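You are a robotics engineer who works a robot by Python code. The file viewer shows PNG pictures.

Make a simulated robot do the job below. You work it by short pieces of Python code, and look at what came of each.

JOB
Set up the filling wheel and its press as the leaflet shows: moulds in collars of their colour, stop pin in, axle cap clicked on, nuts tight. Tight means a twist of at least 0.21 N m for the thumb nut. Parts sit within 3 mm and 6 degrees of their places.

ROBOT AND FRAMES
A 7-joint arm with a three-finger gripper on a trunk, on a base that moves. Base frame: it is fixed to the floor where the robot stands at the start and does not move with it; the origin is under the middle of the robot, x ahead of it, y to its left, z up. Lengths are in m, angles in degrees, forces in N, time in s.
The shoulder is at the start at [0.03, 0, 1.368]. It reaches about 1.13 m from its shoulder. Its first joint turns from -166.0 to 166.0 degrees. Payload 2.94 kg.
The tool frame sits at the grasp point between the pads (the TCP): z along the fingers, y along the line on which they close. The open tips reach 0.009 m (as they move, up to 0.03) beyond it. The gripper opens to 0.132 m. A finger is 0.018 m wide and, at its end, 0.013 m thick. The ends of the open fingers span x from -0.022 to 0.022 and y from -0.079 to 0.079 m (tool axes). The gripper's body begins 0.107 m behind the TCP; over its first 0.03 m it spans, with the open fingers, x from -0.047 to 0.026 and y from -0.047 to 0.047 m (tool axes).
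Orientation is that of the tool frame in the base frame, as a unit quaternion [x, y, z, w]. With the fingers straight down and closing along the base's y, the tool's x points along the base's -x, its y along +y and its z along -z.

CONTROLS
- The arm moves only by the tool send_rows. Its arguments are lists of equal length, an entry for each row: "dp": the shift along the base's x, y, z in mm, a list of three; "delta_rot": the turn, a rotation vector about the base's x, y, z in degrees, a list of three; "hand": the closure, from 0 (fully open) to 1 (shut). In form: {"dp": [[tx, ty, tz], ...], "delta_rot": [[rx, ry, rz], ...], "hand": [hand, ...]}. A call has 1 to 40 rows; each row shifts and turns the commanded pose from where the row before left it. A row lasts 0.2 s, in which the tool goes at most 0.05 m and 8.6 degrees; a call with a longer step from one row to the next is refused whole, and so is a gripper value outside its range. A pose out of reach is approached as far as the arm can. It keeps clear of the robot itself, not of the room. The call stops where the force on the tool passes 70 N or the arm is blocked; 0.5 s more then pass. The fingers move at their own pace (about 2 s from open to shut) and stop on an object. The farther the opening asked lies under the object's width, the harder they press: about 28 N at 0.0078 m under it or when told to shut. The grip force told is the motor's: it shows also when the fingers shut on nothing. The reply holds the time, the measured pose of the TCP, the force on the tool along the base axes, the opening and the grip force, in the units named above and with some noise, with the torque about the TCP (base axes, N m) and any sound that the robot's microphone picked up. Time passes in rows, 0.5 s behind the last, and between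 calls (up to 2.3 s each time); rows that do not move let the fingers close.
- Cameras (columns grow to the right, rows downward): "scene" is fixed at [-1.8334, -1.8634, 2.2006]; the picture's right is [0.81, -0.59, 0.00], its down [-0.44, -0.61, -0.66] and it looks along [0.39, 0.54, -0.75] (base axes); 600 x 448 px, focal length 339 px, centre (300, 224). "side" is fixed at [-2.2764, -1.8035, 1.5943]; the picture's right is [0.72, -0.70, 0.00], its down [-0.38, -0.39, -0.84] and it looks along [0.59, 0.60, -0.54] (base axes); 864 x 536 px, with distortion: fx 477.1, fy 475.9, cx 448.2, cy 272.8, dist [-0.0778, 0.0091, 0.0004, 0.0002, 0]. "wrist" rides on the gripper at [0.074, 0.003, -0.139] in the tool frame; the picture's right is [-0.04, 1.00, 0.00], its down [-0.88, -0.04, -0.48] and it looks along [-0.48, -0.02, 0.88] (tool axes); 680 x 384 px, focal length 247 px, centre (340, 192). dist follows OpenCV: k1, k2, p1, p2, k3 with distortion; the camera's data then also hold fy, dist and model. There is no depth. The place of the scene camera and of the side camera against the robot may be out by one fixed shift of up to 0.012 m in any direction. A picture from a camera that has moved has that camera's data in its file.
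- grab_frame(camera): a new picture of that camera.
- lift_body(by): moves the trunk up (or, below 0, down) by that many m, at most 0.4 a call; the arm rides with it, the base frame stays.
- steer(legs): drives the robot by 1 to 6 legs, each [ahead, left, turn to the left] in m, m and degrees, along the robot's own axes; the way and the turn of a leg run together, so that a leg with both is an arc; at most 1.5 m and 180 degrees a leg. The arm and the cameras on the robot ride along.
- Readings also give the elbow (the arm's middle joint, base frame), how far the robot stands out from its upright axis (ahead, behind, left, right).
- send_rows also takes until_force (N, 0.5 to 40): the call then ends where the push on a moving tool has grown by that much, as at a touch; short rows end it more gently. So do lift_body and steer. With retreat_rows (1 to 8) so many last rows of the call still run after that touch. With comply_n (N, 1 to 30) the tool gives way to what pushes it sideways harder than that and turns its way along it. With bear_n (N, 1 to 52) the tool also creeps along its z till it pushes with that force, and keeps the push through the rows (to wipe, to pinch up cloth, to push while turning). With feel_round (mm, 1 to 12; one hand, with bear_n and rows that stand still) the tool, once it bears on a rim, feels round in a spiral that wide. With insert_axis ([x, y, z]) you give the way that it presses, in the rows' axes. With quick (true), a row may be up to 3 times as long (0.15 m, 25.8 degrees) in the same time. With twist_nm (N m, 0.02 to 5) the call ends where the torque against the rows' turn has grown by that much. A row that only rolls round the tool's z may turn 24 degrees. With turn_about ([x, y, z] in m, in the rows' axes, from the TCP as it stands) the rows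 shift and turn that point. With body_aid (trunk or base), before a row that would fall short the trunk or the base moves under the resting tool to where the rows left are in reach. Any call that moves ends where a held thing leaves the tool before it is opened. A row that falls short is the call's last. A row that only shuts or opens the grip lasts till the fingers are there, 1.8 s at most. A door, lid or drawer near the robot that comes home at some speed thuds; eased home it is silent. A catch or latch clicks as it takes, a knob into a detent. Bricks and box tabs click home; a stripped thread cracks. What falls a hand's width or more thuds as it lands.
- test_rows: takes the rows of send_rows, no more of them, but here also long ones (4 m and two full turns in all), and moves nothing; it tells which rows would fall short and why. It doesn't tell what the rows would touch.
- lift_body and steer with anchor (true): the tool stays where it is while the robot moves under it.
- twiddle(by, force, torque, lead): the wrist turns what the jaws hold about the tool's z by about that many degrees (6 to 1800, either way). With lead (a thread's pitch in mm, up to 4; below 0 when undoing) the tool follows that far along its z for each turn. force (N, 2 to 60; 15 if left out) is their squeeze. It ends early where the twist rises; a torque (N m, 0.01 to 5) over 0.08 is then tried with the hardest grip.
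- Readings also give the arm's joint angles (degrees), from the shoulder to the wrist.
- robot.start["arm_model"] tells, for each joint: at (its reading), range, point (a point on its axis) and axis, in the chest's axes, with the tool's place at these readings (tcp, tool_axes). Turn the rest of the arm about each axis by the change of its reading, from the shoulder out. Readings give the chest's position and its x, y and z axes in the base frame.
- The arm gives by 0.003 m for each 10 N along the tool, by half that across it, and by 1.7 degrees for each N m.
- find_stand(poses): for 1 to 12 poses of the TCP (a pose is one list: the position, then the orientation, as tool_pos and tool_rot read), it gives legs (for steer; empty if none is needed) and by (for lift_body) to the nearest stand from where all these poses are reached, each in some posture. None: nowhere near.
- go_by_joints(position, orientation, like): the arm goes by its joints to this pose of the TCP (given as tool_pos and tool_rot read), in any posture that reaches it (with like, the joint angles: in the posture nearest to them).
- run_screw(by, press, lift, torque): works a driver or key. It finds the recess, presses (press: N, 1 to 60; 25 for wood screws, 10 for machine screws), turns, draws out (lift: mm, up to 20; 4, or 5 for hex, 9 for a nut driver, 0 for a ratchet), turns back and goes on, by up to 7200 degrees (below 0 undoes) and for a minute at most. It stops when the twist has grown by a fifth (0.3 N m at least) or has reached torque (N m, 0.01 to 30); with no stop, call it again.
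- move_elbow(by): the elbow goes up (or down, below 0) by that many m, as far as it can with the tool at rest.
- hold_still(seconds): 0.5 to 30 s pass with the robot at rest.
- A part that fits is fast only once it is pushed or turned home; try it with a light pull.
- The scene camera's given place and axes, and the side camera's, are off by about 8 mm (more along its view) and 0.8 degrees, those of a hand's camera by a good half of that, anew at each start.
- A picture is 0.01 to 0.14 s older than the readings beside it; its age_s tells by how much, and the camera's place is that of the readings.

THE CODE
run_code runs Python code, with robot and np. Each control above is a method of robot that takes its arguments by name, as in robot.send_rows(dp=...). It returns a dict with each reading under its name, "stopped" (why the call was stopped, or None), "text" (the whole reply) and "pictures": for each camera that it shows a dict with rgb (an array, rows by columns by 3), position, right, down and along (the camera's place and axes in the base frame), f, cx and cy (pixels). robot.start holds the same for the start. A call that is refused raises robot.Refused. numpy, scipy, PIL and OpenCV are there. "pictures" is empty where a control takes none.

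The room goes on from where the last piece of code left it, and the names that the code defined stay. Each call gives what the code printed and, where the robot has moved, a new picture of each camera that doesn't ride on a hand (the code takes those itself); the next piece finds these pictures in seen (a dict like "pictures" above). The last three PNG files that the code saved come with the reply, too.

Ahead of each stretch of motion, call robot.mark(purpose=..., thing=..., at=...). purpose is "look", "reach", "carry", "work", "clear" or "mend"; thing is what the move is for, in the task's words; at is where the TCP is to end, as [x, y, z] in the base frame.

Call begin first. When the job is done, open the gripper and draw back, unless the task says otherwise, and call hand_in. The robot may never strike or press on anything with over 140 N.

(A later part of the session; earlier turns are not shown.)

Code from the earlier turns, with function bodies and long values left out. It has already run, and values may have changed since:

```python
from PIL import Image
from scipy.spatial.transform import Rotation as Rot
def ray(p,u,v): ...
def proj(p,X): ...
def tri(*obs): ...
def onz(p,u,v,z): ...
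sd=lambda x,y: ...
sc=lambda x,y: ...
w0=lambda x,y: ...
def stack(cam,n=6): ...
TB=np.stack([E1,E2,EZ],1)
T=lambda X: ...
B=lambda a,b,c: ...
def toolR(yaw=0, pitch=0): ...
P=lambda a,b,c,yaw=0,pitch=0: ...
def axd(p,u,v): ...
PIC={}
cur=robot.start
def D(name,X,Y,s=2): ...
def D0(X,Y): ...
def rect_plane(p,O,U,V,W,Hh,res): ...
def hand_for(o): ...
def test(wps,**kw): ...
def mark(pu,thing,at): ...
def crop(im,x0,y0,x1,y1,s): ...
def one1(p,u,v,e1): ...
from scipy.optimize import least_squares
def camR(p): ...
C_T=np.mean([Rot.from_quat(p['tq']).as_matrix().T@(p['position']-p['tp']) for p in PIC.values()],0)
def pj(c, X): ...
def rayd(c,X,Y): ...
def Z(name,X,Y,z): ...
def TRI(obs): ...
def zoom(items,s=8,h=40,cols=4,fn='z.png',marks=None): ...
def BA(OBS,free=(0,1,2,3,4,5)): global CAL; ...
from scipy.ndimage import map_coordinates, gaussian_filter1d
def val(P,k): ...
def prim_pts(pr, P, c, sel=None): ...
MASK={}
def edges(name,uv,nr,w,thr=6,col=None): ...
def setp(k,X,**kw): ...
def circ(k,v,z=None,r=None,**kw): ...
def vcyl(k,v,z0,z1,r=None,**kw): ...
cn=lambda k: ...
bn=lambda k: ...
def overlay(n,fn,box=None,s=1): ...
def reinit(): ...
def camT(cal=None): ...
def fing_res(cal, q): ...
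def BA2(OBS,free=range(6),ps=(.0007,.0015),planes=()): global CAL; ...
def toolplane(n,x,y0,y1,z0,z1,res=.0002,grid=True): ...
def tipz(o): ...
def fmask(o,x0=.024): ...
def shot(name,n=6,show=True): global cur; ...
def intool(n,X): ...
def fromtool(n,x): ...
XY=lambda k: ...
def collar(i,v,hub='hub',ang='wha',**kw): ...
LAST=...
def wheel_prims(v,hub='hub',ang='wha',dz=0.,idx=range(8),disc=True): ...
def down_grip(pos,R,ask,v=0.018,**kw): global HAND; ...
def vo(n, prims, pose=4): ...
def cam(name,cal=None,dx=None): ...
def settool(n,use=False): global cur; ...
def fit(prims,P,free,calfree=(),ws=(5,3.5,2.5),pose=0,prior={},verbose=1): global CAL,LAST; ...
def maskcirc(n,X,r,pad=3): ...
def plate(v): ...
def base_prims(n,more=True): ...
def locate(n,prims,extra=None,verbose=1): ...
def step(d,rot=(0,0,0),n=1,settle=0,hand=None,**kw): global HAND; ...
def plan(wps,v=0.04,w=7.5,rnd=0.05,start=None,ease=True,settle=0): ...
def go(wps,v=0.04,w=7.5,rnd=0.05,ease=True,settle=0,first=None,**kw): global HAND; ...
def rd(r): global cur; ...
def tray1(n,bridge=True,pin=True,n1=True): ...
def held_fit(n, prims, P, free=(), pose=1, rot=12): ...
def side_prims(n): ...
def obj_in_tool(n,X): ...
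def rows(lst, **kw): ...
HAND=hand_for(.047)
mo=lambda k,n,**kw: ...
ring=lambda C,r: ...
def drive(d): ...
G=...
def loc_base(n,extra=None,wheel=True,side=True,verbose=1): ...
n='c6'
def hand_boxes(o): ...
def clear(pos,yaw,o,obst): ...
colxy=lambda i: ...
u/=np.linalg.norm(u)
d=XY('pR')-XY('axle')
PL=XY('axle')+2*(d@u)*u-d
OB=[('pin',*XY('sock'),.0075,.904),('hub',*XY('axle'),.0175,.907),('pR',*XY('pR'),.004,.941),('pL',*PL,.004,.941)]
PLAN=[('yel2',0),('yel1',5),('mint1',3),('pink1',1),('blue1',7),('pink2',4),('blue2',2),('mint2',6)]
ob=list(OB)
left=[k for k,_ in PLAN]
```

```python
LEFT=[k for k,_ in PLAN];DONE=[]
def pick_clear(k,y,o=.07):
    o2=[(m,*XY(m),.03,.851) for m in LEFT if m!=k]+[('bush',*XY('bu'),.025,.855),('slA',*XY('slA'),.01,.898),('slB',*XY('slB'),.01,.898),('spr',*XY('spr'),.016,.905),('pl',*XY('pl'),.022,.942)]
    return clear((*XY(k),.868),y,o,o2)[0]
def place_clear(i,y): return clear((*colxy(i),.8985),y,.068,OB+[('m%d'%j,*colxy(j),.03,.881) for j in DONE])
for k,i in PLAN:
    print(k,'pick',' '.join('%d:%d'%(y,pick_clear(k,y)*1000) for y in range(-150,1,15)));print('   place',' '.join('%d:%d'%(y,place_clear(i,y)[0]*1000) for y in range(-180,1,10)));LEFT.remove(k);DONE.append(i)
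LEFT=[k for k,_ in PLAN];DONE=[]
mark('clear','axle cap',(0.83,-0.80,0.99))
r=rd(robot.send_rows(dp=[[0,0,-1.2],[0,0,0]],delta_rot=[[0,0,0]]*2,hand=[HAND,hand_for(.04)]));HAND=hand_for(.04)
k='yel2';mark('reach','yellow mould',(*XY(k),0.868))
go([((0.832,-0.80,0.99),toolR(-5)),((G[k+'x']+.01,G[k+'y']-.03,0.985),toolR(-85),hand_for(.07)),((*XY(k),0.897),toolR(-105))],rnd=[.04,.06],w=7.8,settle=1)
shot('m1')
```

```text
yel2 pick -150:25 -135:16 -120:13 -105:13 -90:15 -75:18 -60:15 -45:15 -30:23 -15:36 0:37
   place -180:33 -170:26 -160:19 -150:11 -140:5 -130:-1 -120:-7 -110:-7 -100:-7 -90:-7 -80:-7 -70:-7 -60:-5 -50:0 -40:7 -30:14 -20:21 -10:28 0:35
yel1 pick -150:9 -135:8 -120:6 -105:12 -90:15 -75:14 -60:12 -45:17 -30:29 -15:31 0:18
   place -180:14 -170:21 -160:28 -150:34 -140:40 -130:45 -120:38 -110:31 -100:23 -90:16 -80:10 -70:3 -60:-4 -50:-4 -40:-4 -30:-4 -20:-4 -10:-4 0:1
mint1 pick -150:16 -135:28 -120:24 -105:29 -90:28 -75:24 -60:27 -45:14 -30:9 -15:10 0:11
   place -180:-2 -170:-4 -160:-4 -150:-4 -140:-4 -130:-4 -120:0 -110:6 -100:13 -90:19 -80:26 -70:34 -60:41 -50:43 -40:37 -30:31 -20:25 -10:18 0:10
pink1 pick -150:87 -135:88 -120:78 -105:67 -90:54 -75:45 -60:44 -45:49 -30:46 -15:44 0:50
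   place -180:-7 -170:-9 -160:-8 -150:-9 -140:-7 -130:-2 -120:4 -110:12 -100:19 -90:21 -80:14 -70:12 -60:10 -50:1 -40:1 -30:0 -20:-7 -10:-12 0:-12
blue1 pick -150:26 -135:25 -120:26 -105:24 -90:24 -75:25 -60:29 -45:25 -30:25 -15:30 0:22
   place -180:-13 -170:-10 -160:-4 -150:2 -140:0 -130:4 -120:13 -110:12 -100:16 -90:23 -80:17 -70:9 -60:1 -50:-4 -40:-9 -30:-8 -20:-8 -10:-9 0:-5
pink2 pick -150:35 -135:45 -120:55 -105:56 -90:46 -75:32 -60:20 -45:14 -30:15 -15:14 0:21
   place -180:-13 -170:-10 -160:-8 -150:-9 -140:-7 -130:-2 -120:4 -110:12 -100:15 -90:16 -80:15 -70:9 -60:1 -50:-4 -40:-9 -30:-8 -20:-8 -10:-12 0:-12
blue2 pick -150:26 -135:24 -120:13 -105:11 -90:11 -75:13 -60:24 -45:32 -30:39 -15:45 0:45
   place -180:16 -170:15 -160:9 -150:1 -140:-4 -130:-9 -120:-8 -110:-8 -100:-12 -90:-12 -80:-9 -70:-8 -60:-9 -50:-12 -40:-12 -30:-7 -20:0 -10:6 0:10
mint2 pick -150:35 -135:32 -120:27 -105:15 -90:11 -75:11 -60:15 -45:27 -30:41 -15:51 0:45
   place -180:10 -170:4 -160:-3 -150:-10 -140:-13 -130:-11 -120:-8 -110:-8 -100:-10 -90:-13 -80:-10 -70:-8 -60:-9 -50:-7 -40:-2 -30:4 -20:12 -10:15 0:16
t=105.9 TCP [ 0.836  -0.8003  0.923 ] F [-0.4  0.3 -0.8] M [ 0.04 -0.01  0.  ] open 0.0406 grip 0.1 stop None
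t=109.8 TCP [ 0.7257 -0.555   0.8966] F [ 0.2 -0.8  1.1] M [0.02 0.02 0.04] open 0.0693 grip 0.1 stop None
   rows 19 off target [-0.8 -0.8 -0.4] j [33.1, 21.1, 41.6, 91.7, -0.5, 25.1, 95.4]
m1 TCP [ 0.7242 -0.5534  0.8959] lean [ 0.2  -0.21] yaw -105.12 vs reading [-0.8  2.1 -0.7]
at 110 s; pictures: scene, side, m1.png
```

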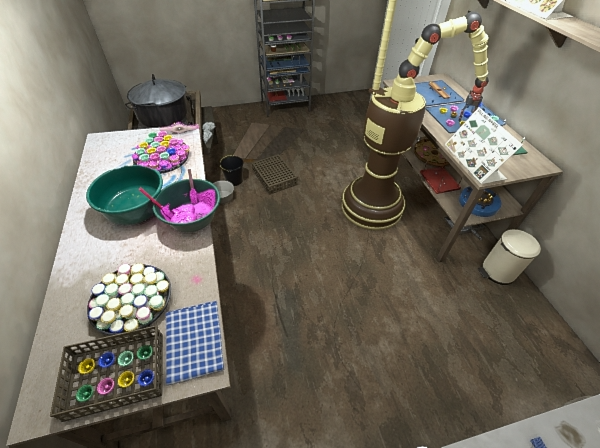

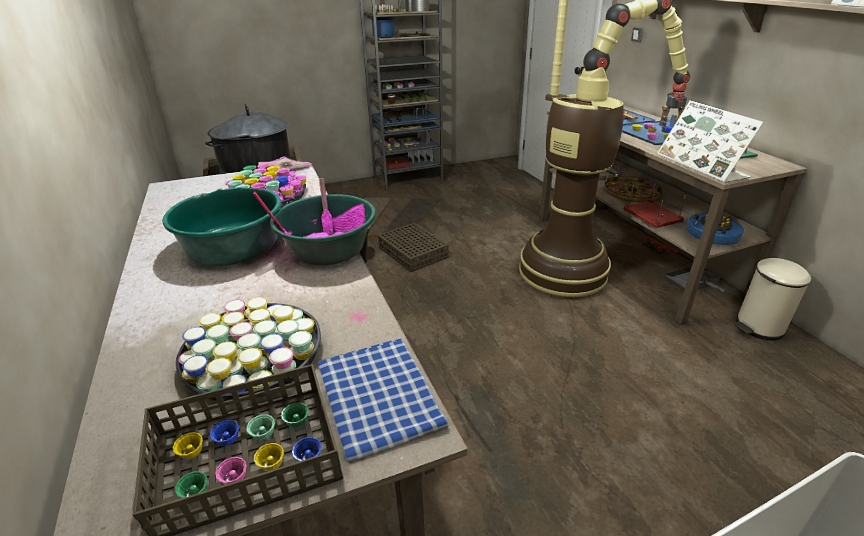

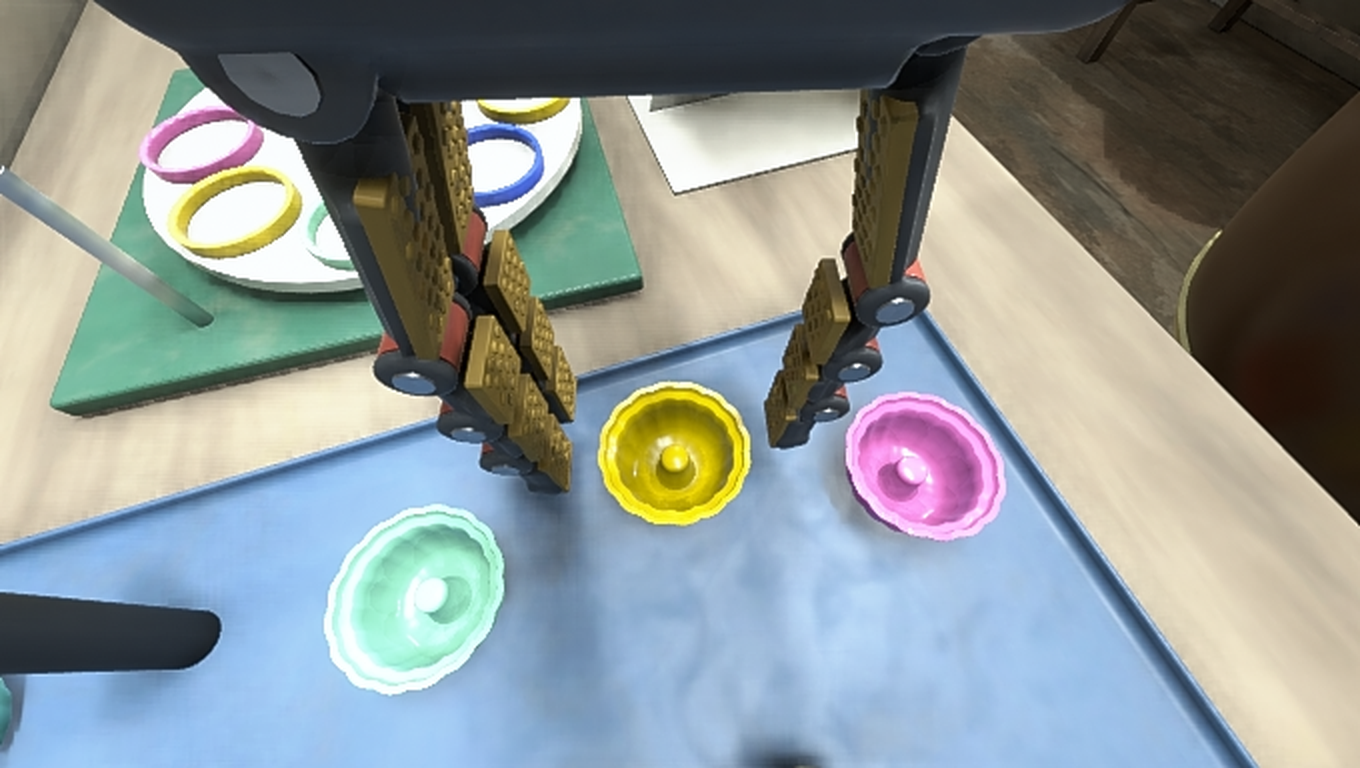

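```python
def rim(k,n,z='moz',**kw): return circ(k,[n],z=z,r='mor',n=64,**kw)
def find_mould(k,n):
    global G
    old=XY(k);Q=fit([rim(k,n)],G,[k+'x',k+'y'],ws=(8,5,3),verbose=0);m=len(LAST[n][0])
    c=cam(n);X,Tn,_=prim_pts(rim(k,n),Q,c);uv=pj(c,X);t=pj(c,X+1e-4*Tn)-uv;t/=np.linalg.norm(t,axis=1,keepdims=True);nr=np.stack([-t[:,1],t[:,0]],1);e,ok=edges(n,uv,nr,4)
    res=np.median(np.abs(((e-uv)*nr).sum(1))[ok]) if ok.any() else 9;new=np.array([Q[k+'x'],Q[k+'y']])
    print('   ',k,new,'moved',((new-old)*1000).round(1),'pts',m,'res %.2f'%res,'in tool',(intool(n,[*new,G['moz']])*1000).round(1))
    return new,(m>=40 and res<1.2 and np.linalg.norm(new-old)<.005)
n='m1';settool(n,True)
p,ok=find_mould('yel2',n)
Q=fit([vcyl('pL',[n],.835,.93,r='pRr'),circ('pL',[n],z='plz',r='pRr',side='near',lim=.1,n=20)]+[dict(p_,n=40) for p_ in plate([n])[:1]]+wheel_prims([n],'h4','wha4','dz4',idx=(4,5,7))[:-3]+[vcyl('slB',[n],.826,.86,r='slr')],G,['pLx','pLy'],pose=1.5,verbose=1)
PIC[n].pop('dx');settool(n,True)
zoom([(n,674,452)],s=8,h=45,cols=1,marks={n:[pj(cam(n),ring((*p,G['moz']),G['mor']))]})
if ok:
    down_grip((*p,0.868),toolR(-105),0.054,v=.016)
    shot('m2')
```

```text
m1 located TCP [ 0.7242 -0.5534  0.8959] lean [ 0.2  -0.21] yaw -105.12
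    yel2 [ 0.7235 -0.5523] moved [-3.   1.9] pts 61 res 0.50 in tool [ 1.  -1.2 45.8]
pLx=0.9232(4.0) pLy=-0.6916(4.6)
points 94, rms 0.40
{'m1': [1.95, -0.97, 1.65, -0.03, -0.06, 0.02]}
m1 located TCP [ 0.7242 -0.5534  0.8959] lean [ 0.2  -0.21] yaw -105.12
t=112.5 TCP [ 0.7267 -0.5537  0.8685] F [-0.  -0.2  0.5] M [-0.03  0.04  0.  ] open 0.0575 grip 8.8 stop None
m2 TCP [ 0.7244 -0.5532  0.8694] lean [-0.21  0.07] yaw -104.85 vs reading [-1.9  1.3  0.9]
at 113 s; pictures: scene, side, z.png, m2.png
```

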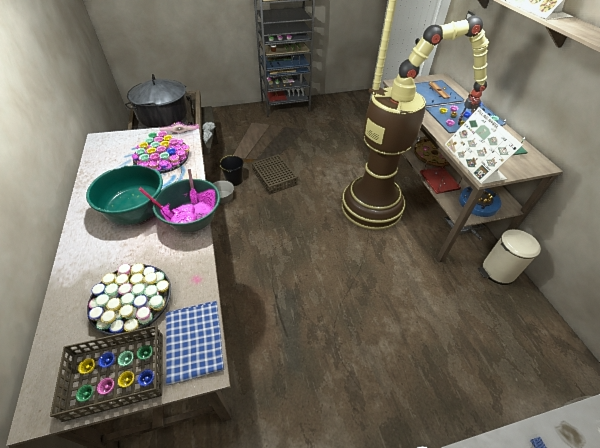

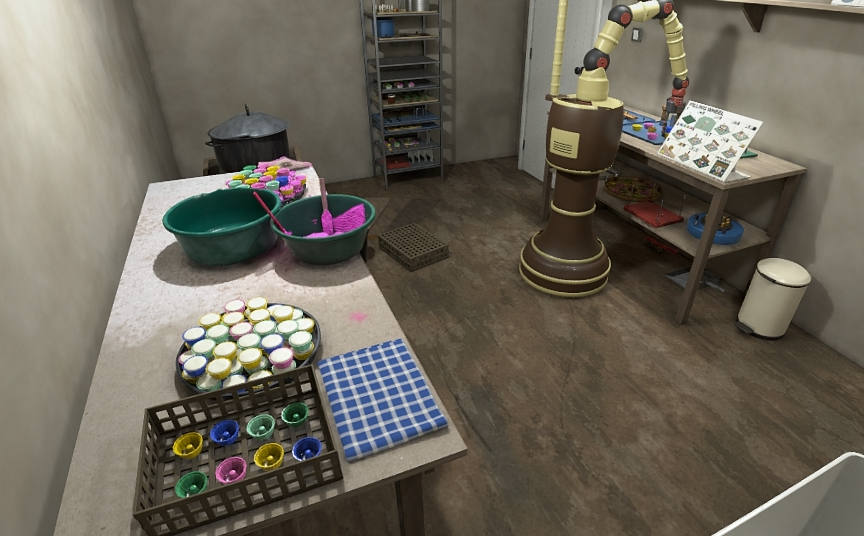

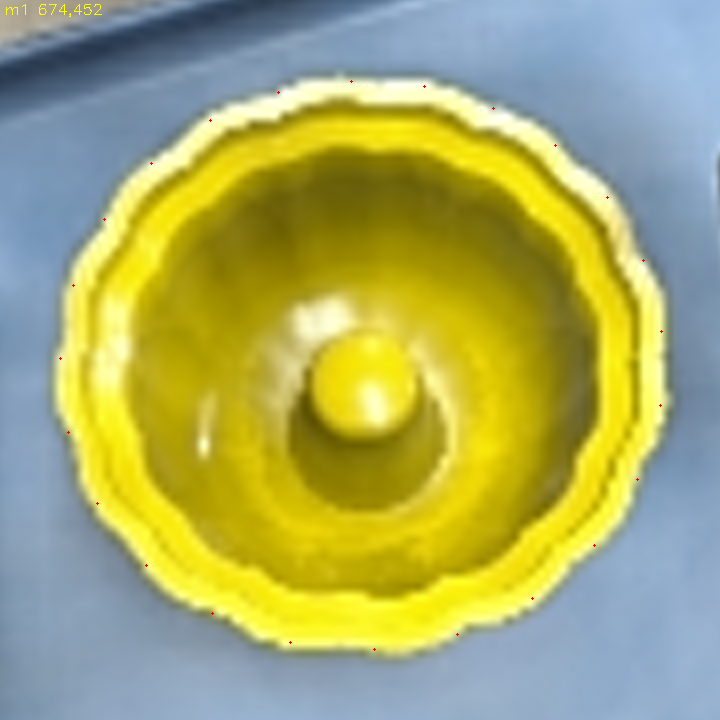

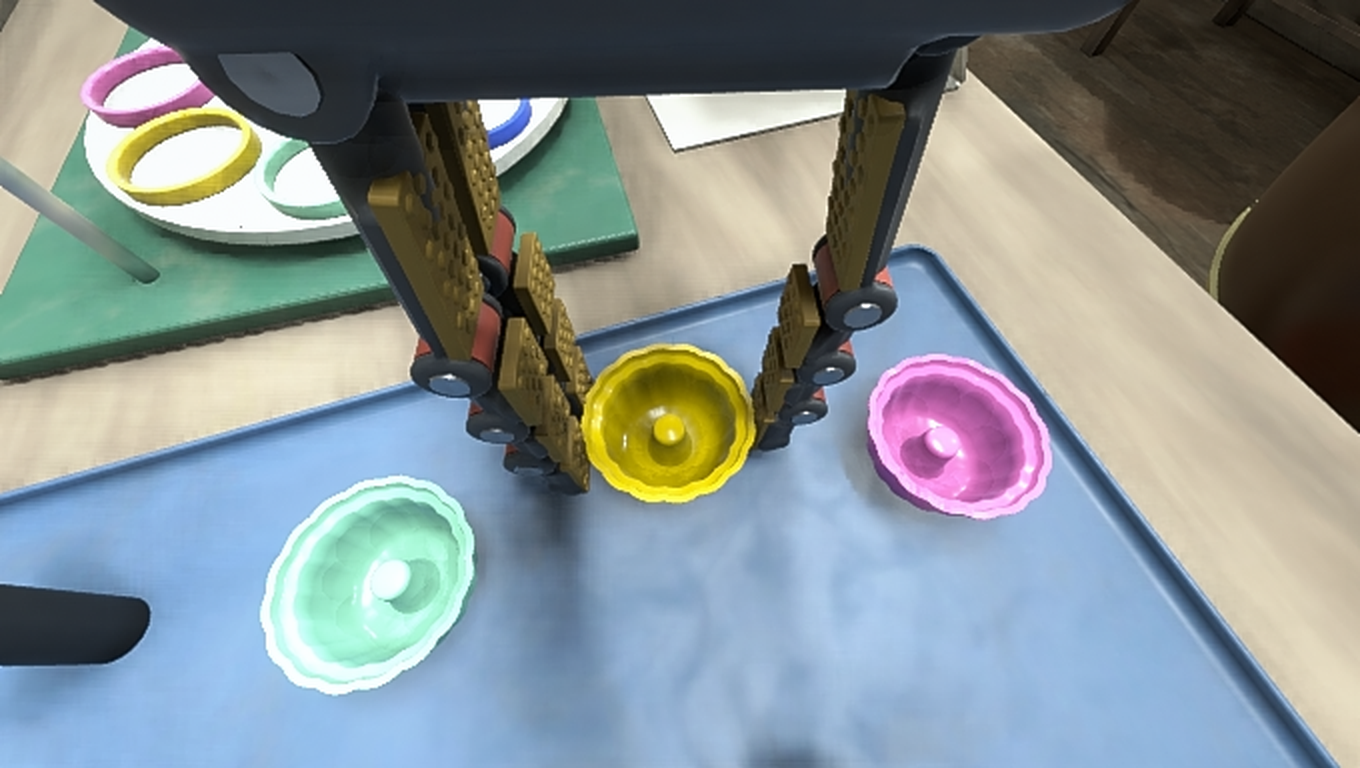

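```python
def in_hand(n,z0=.019,free_z=True):
    global G
    m0=MASK[n];X=fromtool(n,(0,0,z0));setp('h',X)
    Q=fit([rim('h',n,z='hz')],G,['hx','hy']+(['hz'] if free_z else []),ws=(6,4,3),verbose=0,prior={'hz':(X[2],.0007)} if free_z else {})
    t=intool(n,[Q['hx'],Q['hy'],Q['hz']]);print('    rim in tool',(t*1000).round(1),len(LAST[n][0]));return t
settool('m2');MT=in_hand('m2')
def mould_to(i,yaw,via,hover=.915):
    p0=T(cur['tool_pos']);y0=np.degrees(np.arctan2(*(-(TB.T@Rot.from_quat(cur['tool_rot']).as_matrix())[1::-1,0])));y0=yaw+(y0-yaw+180)%360-180
    c=colxy(i);L=[(*p0[:2],via[0][2])]+list(via[1:])+[(*c,via[-1][2])];s=np.r_[0,np.cumsum([np.linalg.norm(np.subtract(b,a)) for a,b in zip(L,L[1:])])];s=.12+.88*s/s[-1]
    go([(q,toolR(y0+(yaw-y0)*f)) for q,f in zip(L,s)]+[((*c,hover),toolR(yaw))],rnd=[.05]+[.1]*(len(via)-1)+[.04],w=7.8,settle=2)
mark('carry','yellow mould',(*colxy(0),0.899))
mould_to(0,-172,[(0,0,.98),(0.75,-0.70,.99)])
shot('m3')
```

```text
rim in tool [-0.4  0.6 22.2] 45
t=116.2 TCP [ 0.7446 -0.7982  0.9147] F [-0.2  0.1 -0.2] M [0.   0.   0.01] open 0.0575 grip 7.9 stop None
   rows 18 off target [-0.   0.1 -0.3] j [55.4, 32.1, 34.0, 76.9, 0.2, 36.5, 139.5]
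m3 TCP [ 0.7451 -0.798   0.9147] lean [ 0.08 -0.05] yaw -172.09 vs reading [0.5 0.  0. ]
at 116 s; pictures: scene, side, m3.png
```

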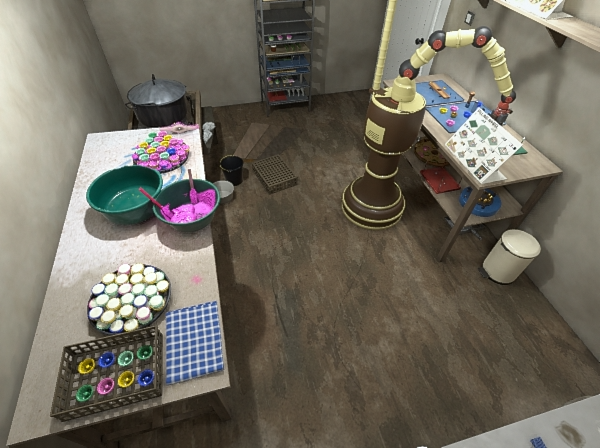

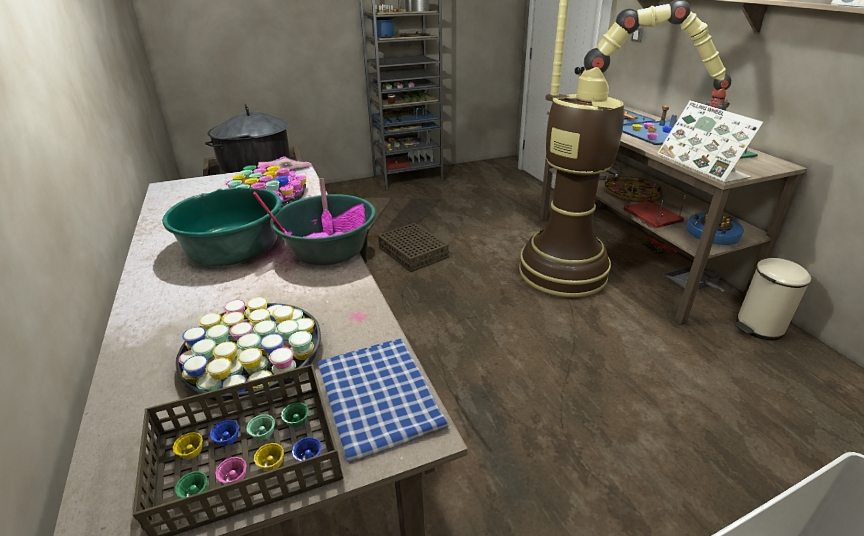

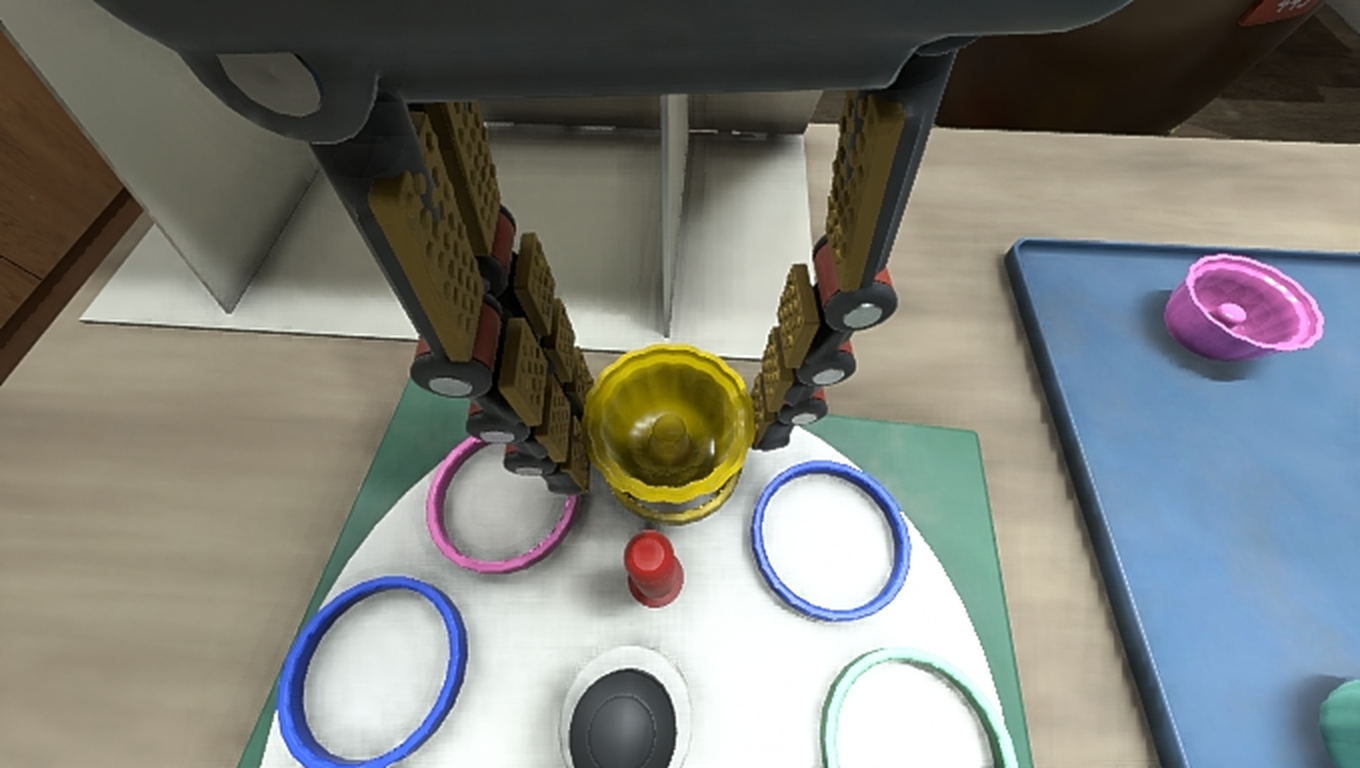

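```python
def loc_wheel(n,MT=None,verbose=1):
    ex=np.zeros((768,1360),np.uint8)
    if MT is not None: ex|=maskcirc(n,[fromtool(n,MT),fromtool(n,MT+[0,0,.006])],.031,3)|maskcirc(n,[fromtool(n,MT+[0,0,.026])],.024,3)
    for j in DONE: ex|=maskcirc(n,[(*colxy(j),.8805)],.031,2)|maskcirc(n,[(*colxy(j),.88),(*colxy(j),.866)],.026,1)
    ex|=maskcirc(n,[(*XY('sock'),.86),(*XY('sock'),.905)],.008,2)|maskcirc(n,[(*XY('axle'),.855),(*XY('axle'),.905)],.018,2)
    W=wheel_prims([n],'h4','wha4','dz4');pr=[p for p in W[:-3] if not(int(p['id'][2]) in DONE and p['r']=='cori')]+W[-1:]
    locate(n,pr,ex,verbose)
def set_mould(i,n,MT,yaw,zc=.8985):
    loc_wheel(n,MT);t=in_hand(n,MT[2],False);X=fromtool(n,t+[0,0,.02]);d=(colxy(i)-X[:2])*1000;h=(PIC[n]['TP'][2]-zc)*1000;print('    correction',d.round(1),'drop',h.round(1))
    assert np.abs(d).max()<6
    lean=np.degrees(PIC[n]['TR'][:2,2])
    return rows([((d[0],d[1],-5),1),((0,0,-(h-5+3)),4)],until_force=3)
set_mould(0,'m3',MT,-172)
shot('m4',show=False);loc_wheel('m4',MT);t=in_hand('m4',MT[2],False);print('rim vs collar',(fromtool('m4',t)[:2]-colxy(0))*1000)
zoom([('m3',668,440),('m4',668,440)],s=6,h=55,cols=2)
```

```text
points 170, rms 0.51
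{'m3': [0.89, -0.72, -0.42, -0.03, -0.01, -0.16]}
m3 located TCP [ 0.746  -0.7986  0.9143] lean [ 0.09 -0.08] yaw -172.25
    rim in tool [-0.4  0.5 22.2] 47
    correction [-1.   0.8] drop 15.8
t=118.0 TCP [ 0.7453 -0.7994  0.8982] F [ 1.  -0.3  1.3] M [-0.04  0.04 -0.01] open 0.0575 grip 7.8 stop stopped in row 5: the force on the tool changed by as much as was asked; the commanded pose now lies on the row's line, as far along as the tool got
m4 TCP [ 0.7457 -0.7974  0.8978] lean [ 0.32 -0.05] yaw -172.12 vs reading [ 1.1  1.7 -0.4]
points 146, rms 0.91
{'m4': [0.41, -0.59, 0.46, -0.05, 0.02, -0.27]}
m4 located TCP [ 0.746  -0.7978  0.8983] lean [ 0.3 -0.1] yaw -172.39
    rim in tool [-0.2  0.4 22.2] 46
rim vs collar [1.2758 0.1004]
at 118 s; pictures: scene, side, z.png
```

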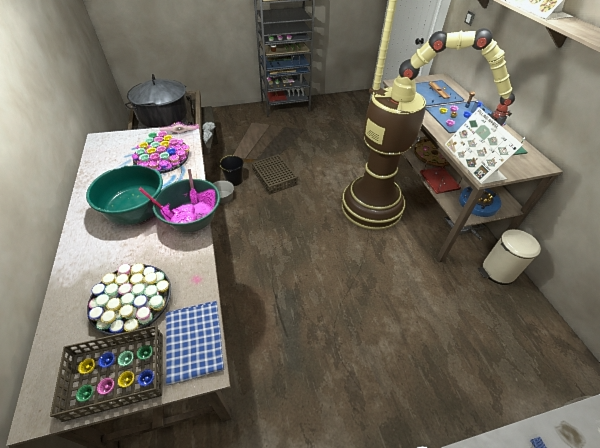

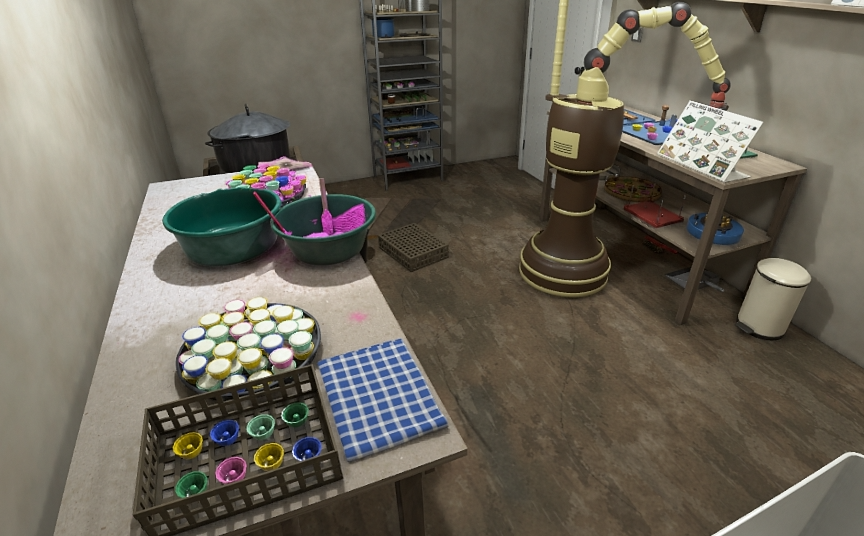

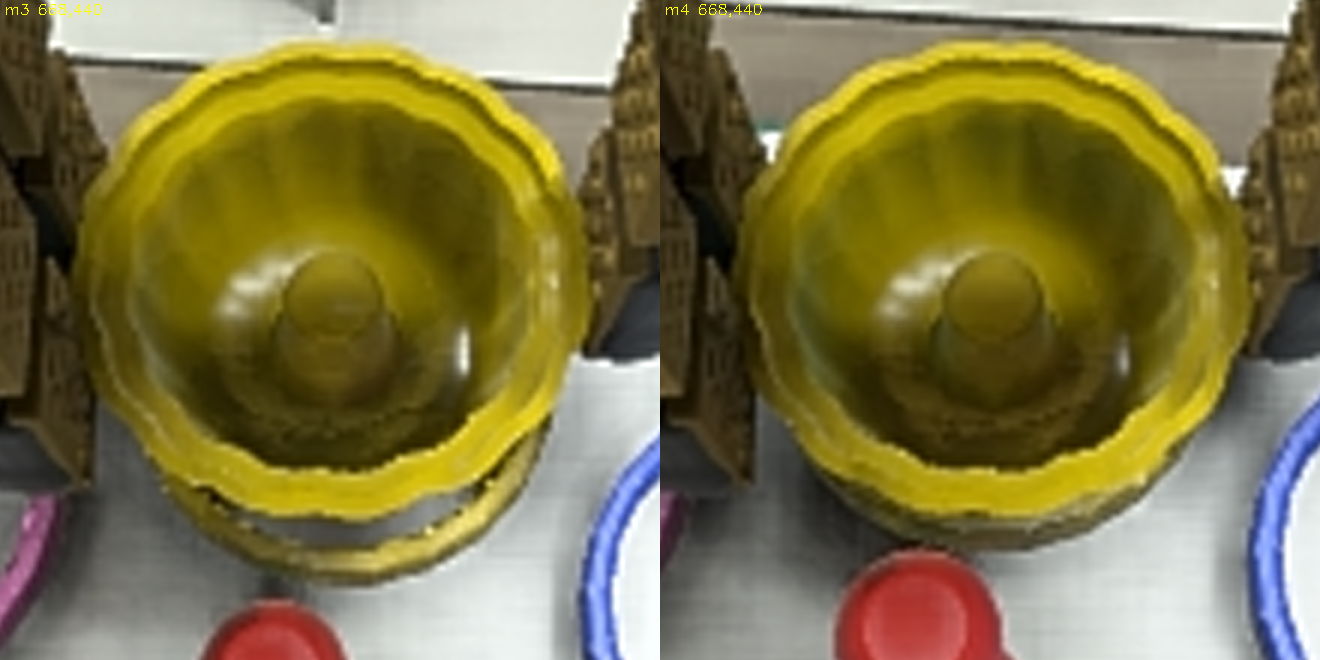

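```python
def yaw_now():
    M=TB.T@Rot.from_quat(cur['tool_rot']).as_matrix();return np.degrees(np.arctan2(-M[1,0],-M[0,0]))
def travel(dst,yaw,via,zup,zend,hand=None,first=None,settle=1,rnd0=.04,rnd1=.04,v=.04,ztop=None,**kw):
    p0=T(cur['tool_pos']);y0=yaw+(yaw_now()-yaw+180)%360-180
    L=[(*p0[:2],zup)]+list(via)+[(*dst,zup if ztop is None else ztop)];s=np.r_[0,np.cumsum([np.linalg.norm(np.subtract(b,a)) for a,b in zip(L,L[1:])])];s=s/s[-1]
    W=[(q,toolR(y0+(yaw-y0)*f),None if j==0 or hand is None else hand_for(hand)) for j,(q,f) in enumerate(zip(L,s))]+[((*dst,zend),toolR(yaw))]
    return go(W,rnd=[rnd0]+[.1]*len(via)+[rnd1],w=7.8,settle=settle,first=first,v=v,**kw)
NAME=dict(yel='yellow',min='mint',pin='pink',blu='blue');cnt=[10]
def nm(): cnt[0]+=1;return 'm%d'%cnt[0]
def fetch(k,yaw,via,zup=.985,ztop=.97,first=.068):
    th=NAME[k[:3]]+' mould';mark('reach',th,(*XY(k),0.868))
    travel(XY(k),yaw,via,zup,.897,hand=.07,ztop=ztop)
    n=nm();shot(n,show=False);p,ok=find_mould(k,n)
    if not ok: Image.fromarray(PIC[n]['rgb'][::-1,::-1]).resize((1360,768)).save('bad.png');return None
    down_grip((*p,0.868),toolR(yaw),0.054,v=.016)
    n=nm();shot(n,show=False);t=in_hand(n)
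    return t if .055<cur['opening']<.061 and cur['grip_force']>4 and np.abs(t[:2]).max()<.004 else None
def deliver(k,i,yaw,via,t,zup=.985):
    th=NAME[k[:3]]+' mould';mark('carry',th,(*colxy(i),0.899))
    travel(colxy(i),yaw,via,zup,.915,settle=2)
    n=nm();shot(n);r=set_mould(i,n,t,yaw)
    n=nm();shot(n,show=False);loc_wheel(n,t);tt=in_hand(n,t[2],False);e=(fromtool(n,tt)[:2]-colxy(i))*1000;print('    rim vs collar',e.round(1))
    return abs(PIC[n]['TP'][2]-.8985)<.0025 and np.linalg.norm(e)<2.3
def let_go(k,i):
    mark('clear',NAME[k[:3]]+' mould',(*colxy(i),0.985));step((0,0,0),hand=hand_for(.068));LEFT.remove(k);DONE.append(i)
let_go('yel2',0)
t=fetch('yel1',-95,[(0.755,-0.66,.99)])
if t is not None:
    print(deliver('yel1',5,-115,[(0.80,-0.60,1.0)],t,zup=.995))
```

```text
t=119.0 TCP [ 0.7448 -0.7976  0.8965] F [-0.2 -0.1  0.2] M [0.01 0.01 0.01] open 0.0672 grip 0.1 stop None
t=123.9 TCP [ 0.6751 -0.3482  0.899 ] F [ 0.2  0.5 -0.1] M [-0.02 -0.01  0.  ] open 0.0694 grip 0.1 stop None
   rows 20 off target [ 2.2 -0.4  2. ] j [8.9, 16.2, 44.3, 97.7, -0.7, 21.5, 109.9]
m11 TCP [ 0.6728 -0.349   0.8991] lean [ 0.27 -0.31] yaw -95.21 vs reading [-2.4  0.2  0.1]
    yel1 [ 0.671  -0.3496] moved [-1.9 -1.8] pts 53 res 1.71 in tool [-0.6 -2.  48.9]
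at 124 s; pictures: scene, side, bad.png
```

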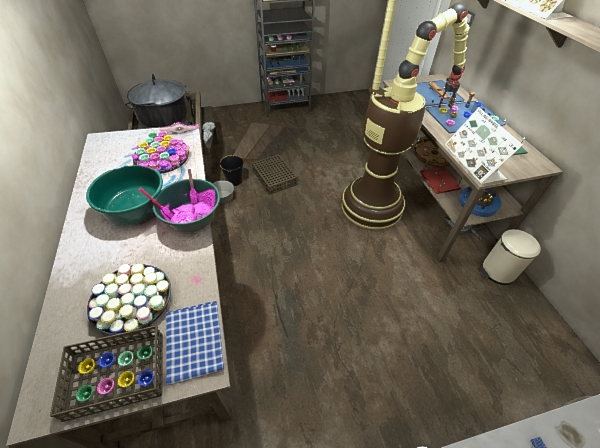

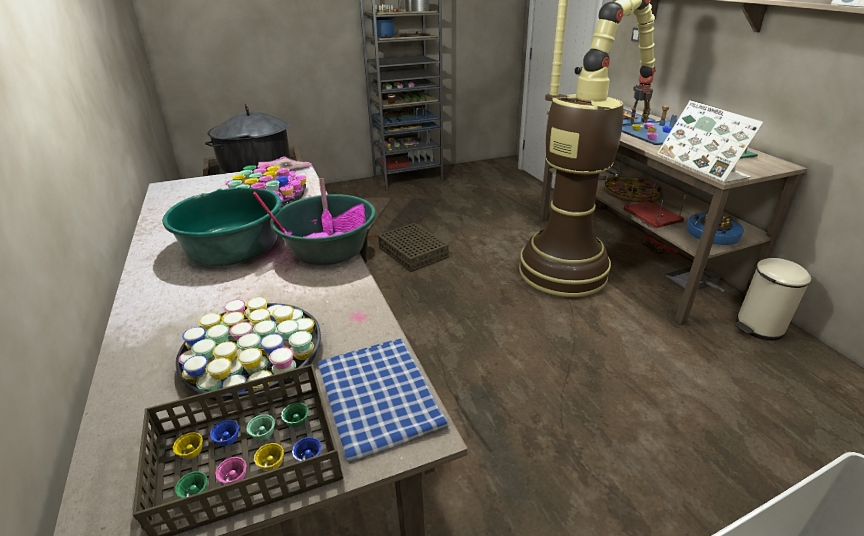

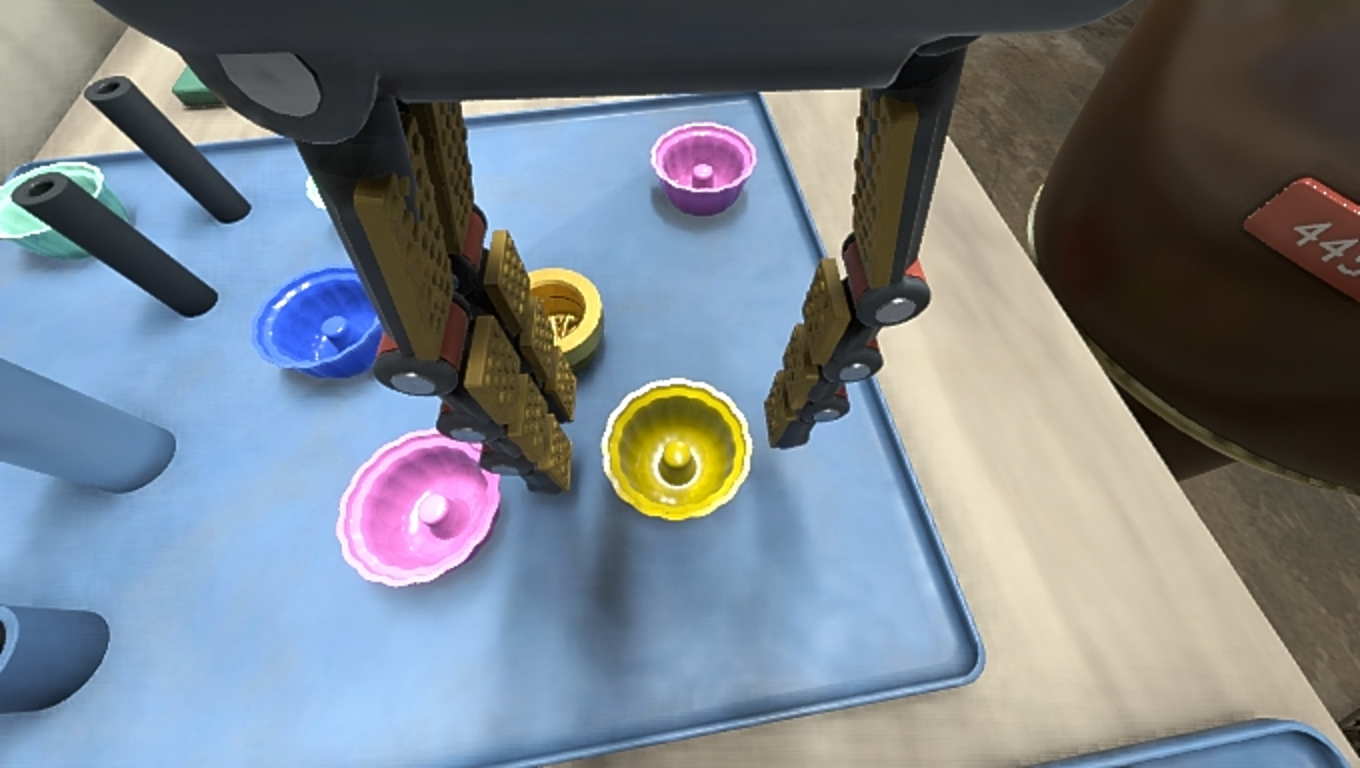

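```python
def outer_circle(n,C,r0,dr=.005,N=72,frac=.3,it=2,minthr=14):
    p=PIC[n];c=cam(n);C=np.array(C,float)
    if 'f32' not in p: p['f32']=p['rgb'][::-1,::-1].astype(np.float32)
    for q in range(it):
        w=dr if q==0 else min(dr,.0025);a=np.arange(N)*2*np.pi/N;u=np.stack([np.cos(a),np.sin(a),0*a],1);rs=np.arange(r0-w,r0+w,.0001)
        uv=pj(c,C+rs[None,:,None]*u[:,None]);Q=uv/2-.5
        prof=np.stack([map_coordinates(p['f32'][...,k],[Q[...,1],Q[...,0]],order=1,mode='nearest') for k in range(3)],-1)
        g=np.linalg.norm(gaussian_filter1d(prof,3,axis=1,order=1),axis=-1)*8;P=[]
        for j in range(N):
            pk=[i for i in range(2,len(rs)-2) if g[j,i]>=g[j,i-1] and g[j,i]>g[j,i+1] and g[j,i]>max(frac*g[j].max(),minthr)]
            if not pk: continue
            i=pk[-1];m=MASK[n];uu=np.clip(uv[j,max(i-8,0):].astype(int),0,[1359,767])
            if not m[uu[:,1],uu[:,0]].any(): P.append((C+rs[i]*u[j])[:2])
        P=np.array(P);s=least_squares(lambda x:np.r_[(np.linalg.norm(P-x[:2]/1000,axis=1)*1000-x[2])/.4,(x[2]-r0*1000)/.3],np.r_[C[:2]*1000,r0*1000],loss='cauchy');C[:2]=s.x[:2]/1000
    return C[:2].copy(),s.x[2]/1000,len(P),np.median(np.abs(s.fun))*.4
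def find_mould(k,n):
    old=XY(k);new,r,m,res=outer_circle(n,(*old,G['moz']-.001),G['mor'])
    print('   ',k,new,'moved',((new-old)*1000).round(1),'r %.1f pts %d res %.2f'%(r*1000,m,res),'in tool',(intool(n,[*new,G['moz']])*1000).round(1))
    return new,(m>=45 and res<.5 and np.linalg.norm(new-old)<.006)
def in_hand(n,z0=None,free_z=True):
    z0=PIC[n]['TP'][2]-G['moz']+.001 if z0 is None else z0;X=fromtool(n,(0,0,z0));new,r,m,res=outer_circle(n,X,G['mor'],dr=.003)
    t=intool(n,[*new,X[2]]);print('    rim in tool',(t*1000).round(1),'r %.1f pts %d res %.2f'%(r*1000,m,res));return t
find_mould('yel2','m1');in_hand('m2');in_hand('m3',.0204);in_hand('m4',.0204)
def grip_mould(k,n,yaw):
    p,ok=find_mould(k,n)
    if not ok: Image.fromarray(PIC[n]['rgb'][::-1,::-1]).resize((1360,768)).save('bad.png');return None
    down_grip((*p,0.868),toolR(yaw),0.054,v=.016)
    n=nm();shot(n,show=False);t=in_hand(n)
    return t if .055<cur['opening']<.061 and cur['grip_force']>4 and np.abs(t[:2]).max()<.004 else None
def fetch(k,yaw,via,zup=.985,ztop=.97):
    mark('reach',NAME[k[:3]]+' mould',(*XY(k),0.868))
    travel(XY(k),yaw,via,zup,.897,hand=.07,ztop=ztop)
    n=nm();shot(n,show=False);return grip_mould(k,n,yaw)
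t=grip_mould('yel1','m11',-95)
if t is not None:
    print(deliver('yel1',5,-115,[(0.80,-0.60,1.0)],t,zup=1.0))
```

```text
yel2 [ 0.7233 -0.5528] moved [-3.2  1.4] r 29.8 pts 72 res 0.26 in tool [ 0.5 -1.2 45.8]
    rim in tool [-1.   0.5 20.3] r 30.1 pts 48 res 0.24
    rim in tool [-0.9  0.5 20.4] r 30.1 pts 47 res 0.27
    rim in tool [-0.2  0.6 20.4] r 30.7 pts 47 res 0.22
    yel1 [ 0.6706 -0.3513] moved [-2.3 -3.5] r 30.0 pts 72 res 0.26 in tool [-2.3 -2.2 48.9]
t=125.8 TCP [ 0.6722 -0.3517  0.8694] F [-0.1 -0.1  0. ] M [-0.01  0.01 -0.01] open 0.0559 grip 5.3 stop None
m12 TCP [ 0.6695 -0.3503  0.8691] lean [-0.43  0.17] yaw -94.64 vs reading [-1.9  2.4 -0.3]
    rim in tool [ 0.1  0.  20. ] r 30.0 pts 46 res 0.22
t=131.0 TCP [ 0.9023 -0.7411  0.9134] F [-0.2  0.2  0.1] M [0. 0. 0.] open 0.0559 grip 5.4 stop None
   rows 22 off target [ 3.1 -0.5 -1.6] j [45.1, 48.3, 24.4, 57.9, 0.3, 48.9, 92.8]
m13 TCP [ 0.9008 -0.74    0.9151] lean [ 0.27 -0.09] yaw -114.99 vs reading [-1.   1.5  1.7]
points 163, rms 0.71
{'m13': [0.98, -0.66, -0.51, -0.05, -0.12, -0.14]}
m13 located TCP [ 0.9019 -0.7407  0.9146] lean [ 0.39 -0.14] yaw -115.13
    rim in tool [ 0.6  0.3 20. ] r 30.3 pts 46 res 0.39
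    correction [-3.5 -0.2] drop 16.1
t=132.3 TCP [ 0.898  -0.7411  0.8978] F [0.  0.2 2.4] M [-0.01  0.01 -0.03] open 0.0558 grip 4.8 stop None
m14 TCP [ 0.8959 -0.7396  0.8976] lean [ 0.28 -0.03] yaw -115.08 vs reading [-1.3  2.2 -0.2]
points 122, rms 1.60
{'m14': [0.7, -0.65, -0.03, 0.02, 0.02, -0.02]}
m14 located TCP [ 0.8966 -0.7402  0.8975] lean [ 0.26 -0.01] yaw -115.11
    rim in tool [ 0.8  0.4 20. ] r 30.7 pts 46 res 0.38
    rim vs collar [-1.8  1. ]
True
at 132 s; pictures: scene, side, m13.png
```

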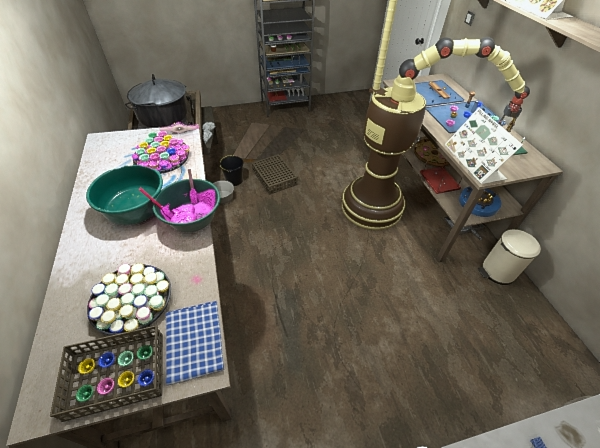

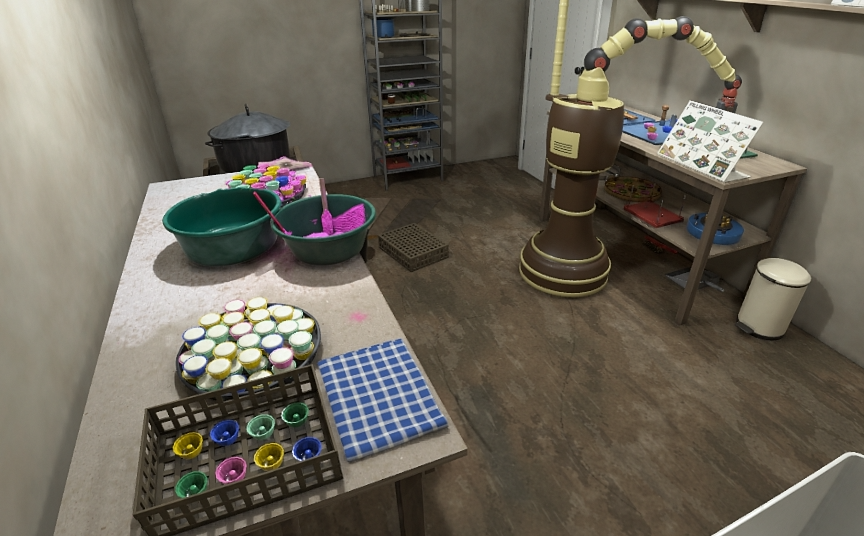

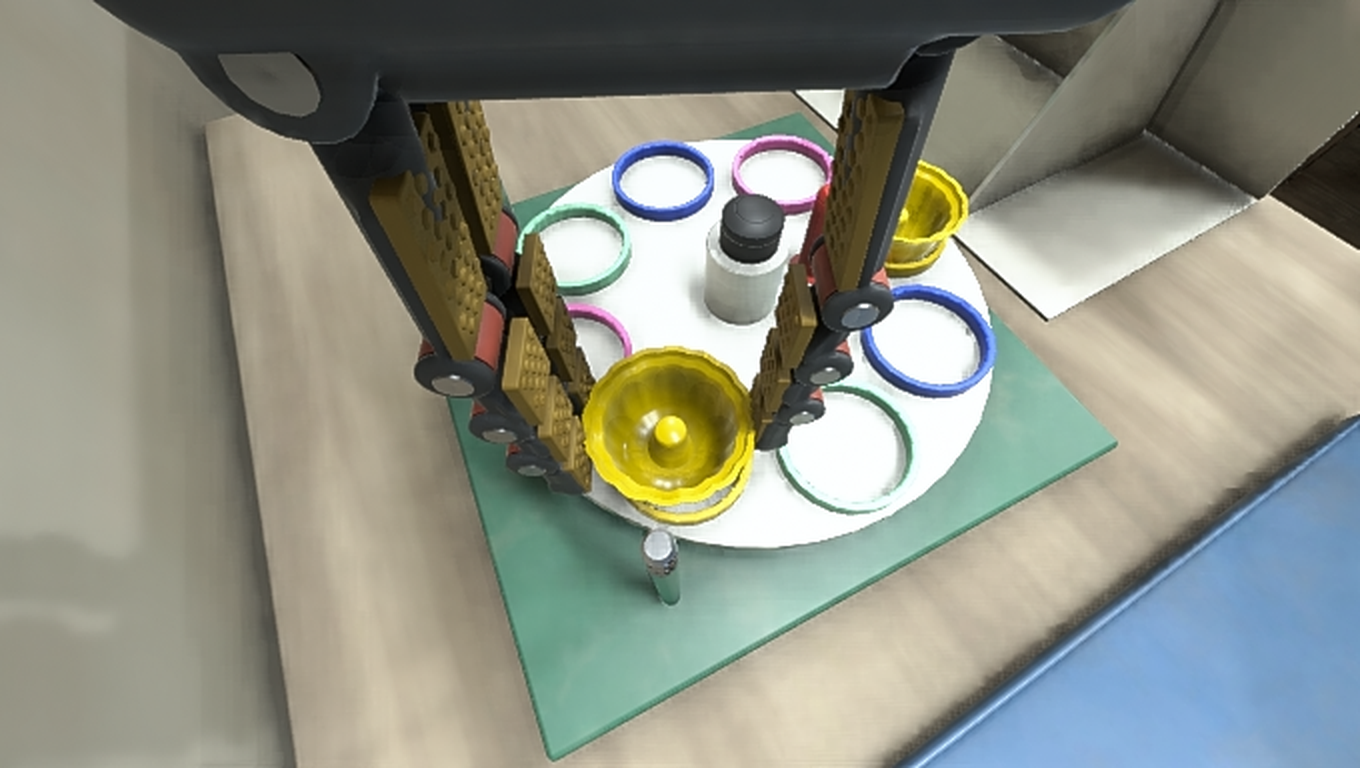

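```python
def loc_plate(n,t=None,verbose=1,posts=True):
    ex=maskcirc(n,[(G['axlex'],G['axley'],.844),(G['axlex'],G['axley'],.862)],.122,3)
    for j in DONE: ex|=maskcirc(n,[(*colxy(j),.8805),(*colxy(j),.86)],.031,2)
    if t is not None: ex|=maskcirc(n,[fromtool(n,t),fromtool(n,t+[0,0,.02])],.031,3)
    locate(n,[dict(p,n=40,wmax=3.5) for p in plate([n])],ex,verbose)
for n in('m13','m14'):
    loc_plate(n,t,2)
    ex=maskcirc(n,[fromtool(n,t),fromtool(n,t+[0,0,.006])],.031,3);m0=MASK[n];MASK[n]=m0|ex
    Q=fit(wheel_prims([n],'h4','wha4','dz4',idx=(4,5,6,7))[:-3],G,['h4x','h4y','wha4','dz4']);MASK[n]=m0
    c5=np.array([Q['h4x'],Q['h4y']])+Q['whR']*np.array([np.cos(Q['wha4']*10+5*np.pi/4),np.sin(Q['wha4']*10+5*np.pi/4)])
    tt=in_hand(n,.0205);print(n,'collar',c5,colxy(5),'rim',fromtool(n,tt))
print('left post',TRI({'m13':(659,545),'p3':(441,311)}),Z('m13',659,545,.940),Z('m13',669,596,G['plz']))
zoom([('m13',668,450),('m14',668,450)],s=6,h=55,cols=2)
```

```text
plN/m13:11:1.35 plF/m13:2:1.76 plL/m13:1:0.25
{'m13': [0.55, -0.81, -1.17, -0.01, -0.02, -0.01]}
m13 located TCP [ 0.9013 -0.7408  0.914 ] lean [ 0.29 -0.09] yaw -115.00
h4x=0.8328(0.2) h4y=-0.8019(0.1) wha4=0.3118(0.1) dz4=0.0218(0.2)
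points 75, rms 0.40
    rim in tool [ 0.5  0.2 20.5] r 30.4 pts 46 res 0.42
m13 collar [ 0.8974 -0.7402] [ 0.8992 -0.7406] rim [ 0.9018 -0.7405  0.8935]
plN/m14:1:0.19 plF/m14:2:1.65
{'m14': [0.2, -0.01, -0.45, -0.0, -0.01, 0.0]}
m14 located TCP [ 0.8962 -0.7396  0.8971] lean [ 0.29 -0.03] yaw -115.08
h4x=0.8329(0.1) h4y=-0.8004(0.1) wha4=0.3116(0.1) dz4=0.0228(0.2)
points 72, rms 0.67
    rim in tool [ 0.5  0.4 20.5] r 30.8 pts 46 res 0.38
m14 collar [ 0.8976 -0.7389] [ 0.8992 -0.7406] rim [ 0.8968 -0.7393  0.8766]
left post [ 0.9256 -0.6966  0.94  ] [ 0.9252 -0.6963  0.94  ] [ 0.9279 -0.6862  0.9411]
at 132 s; pictures: z.png
```

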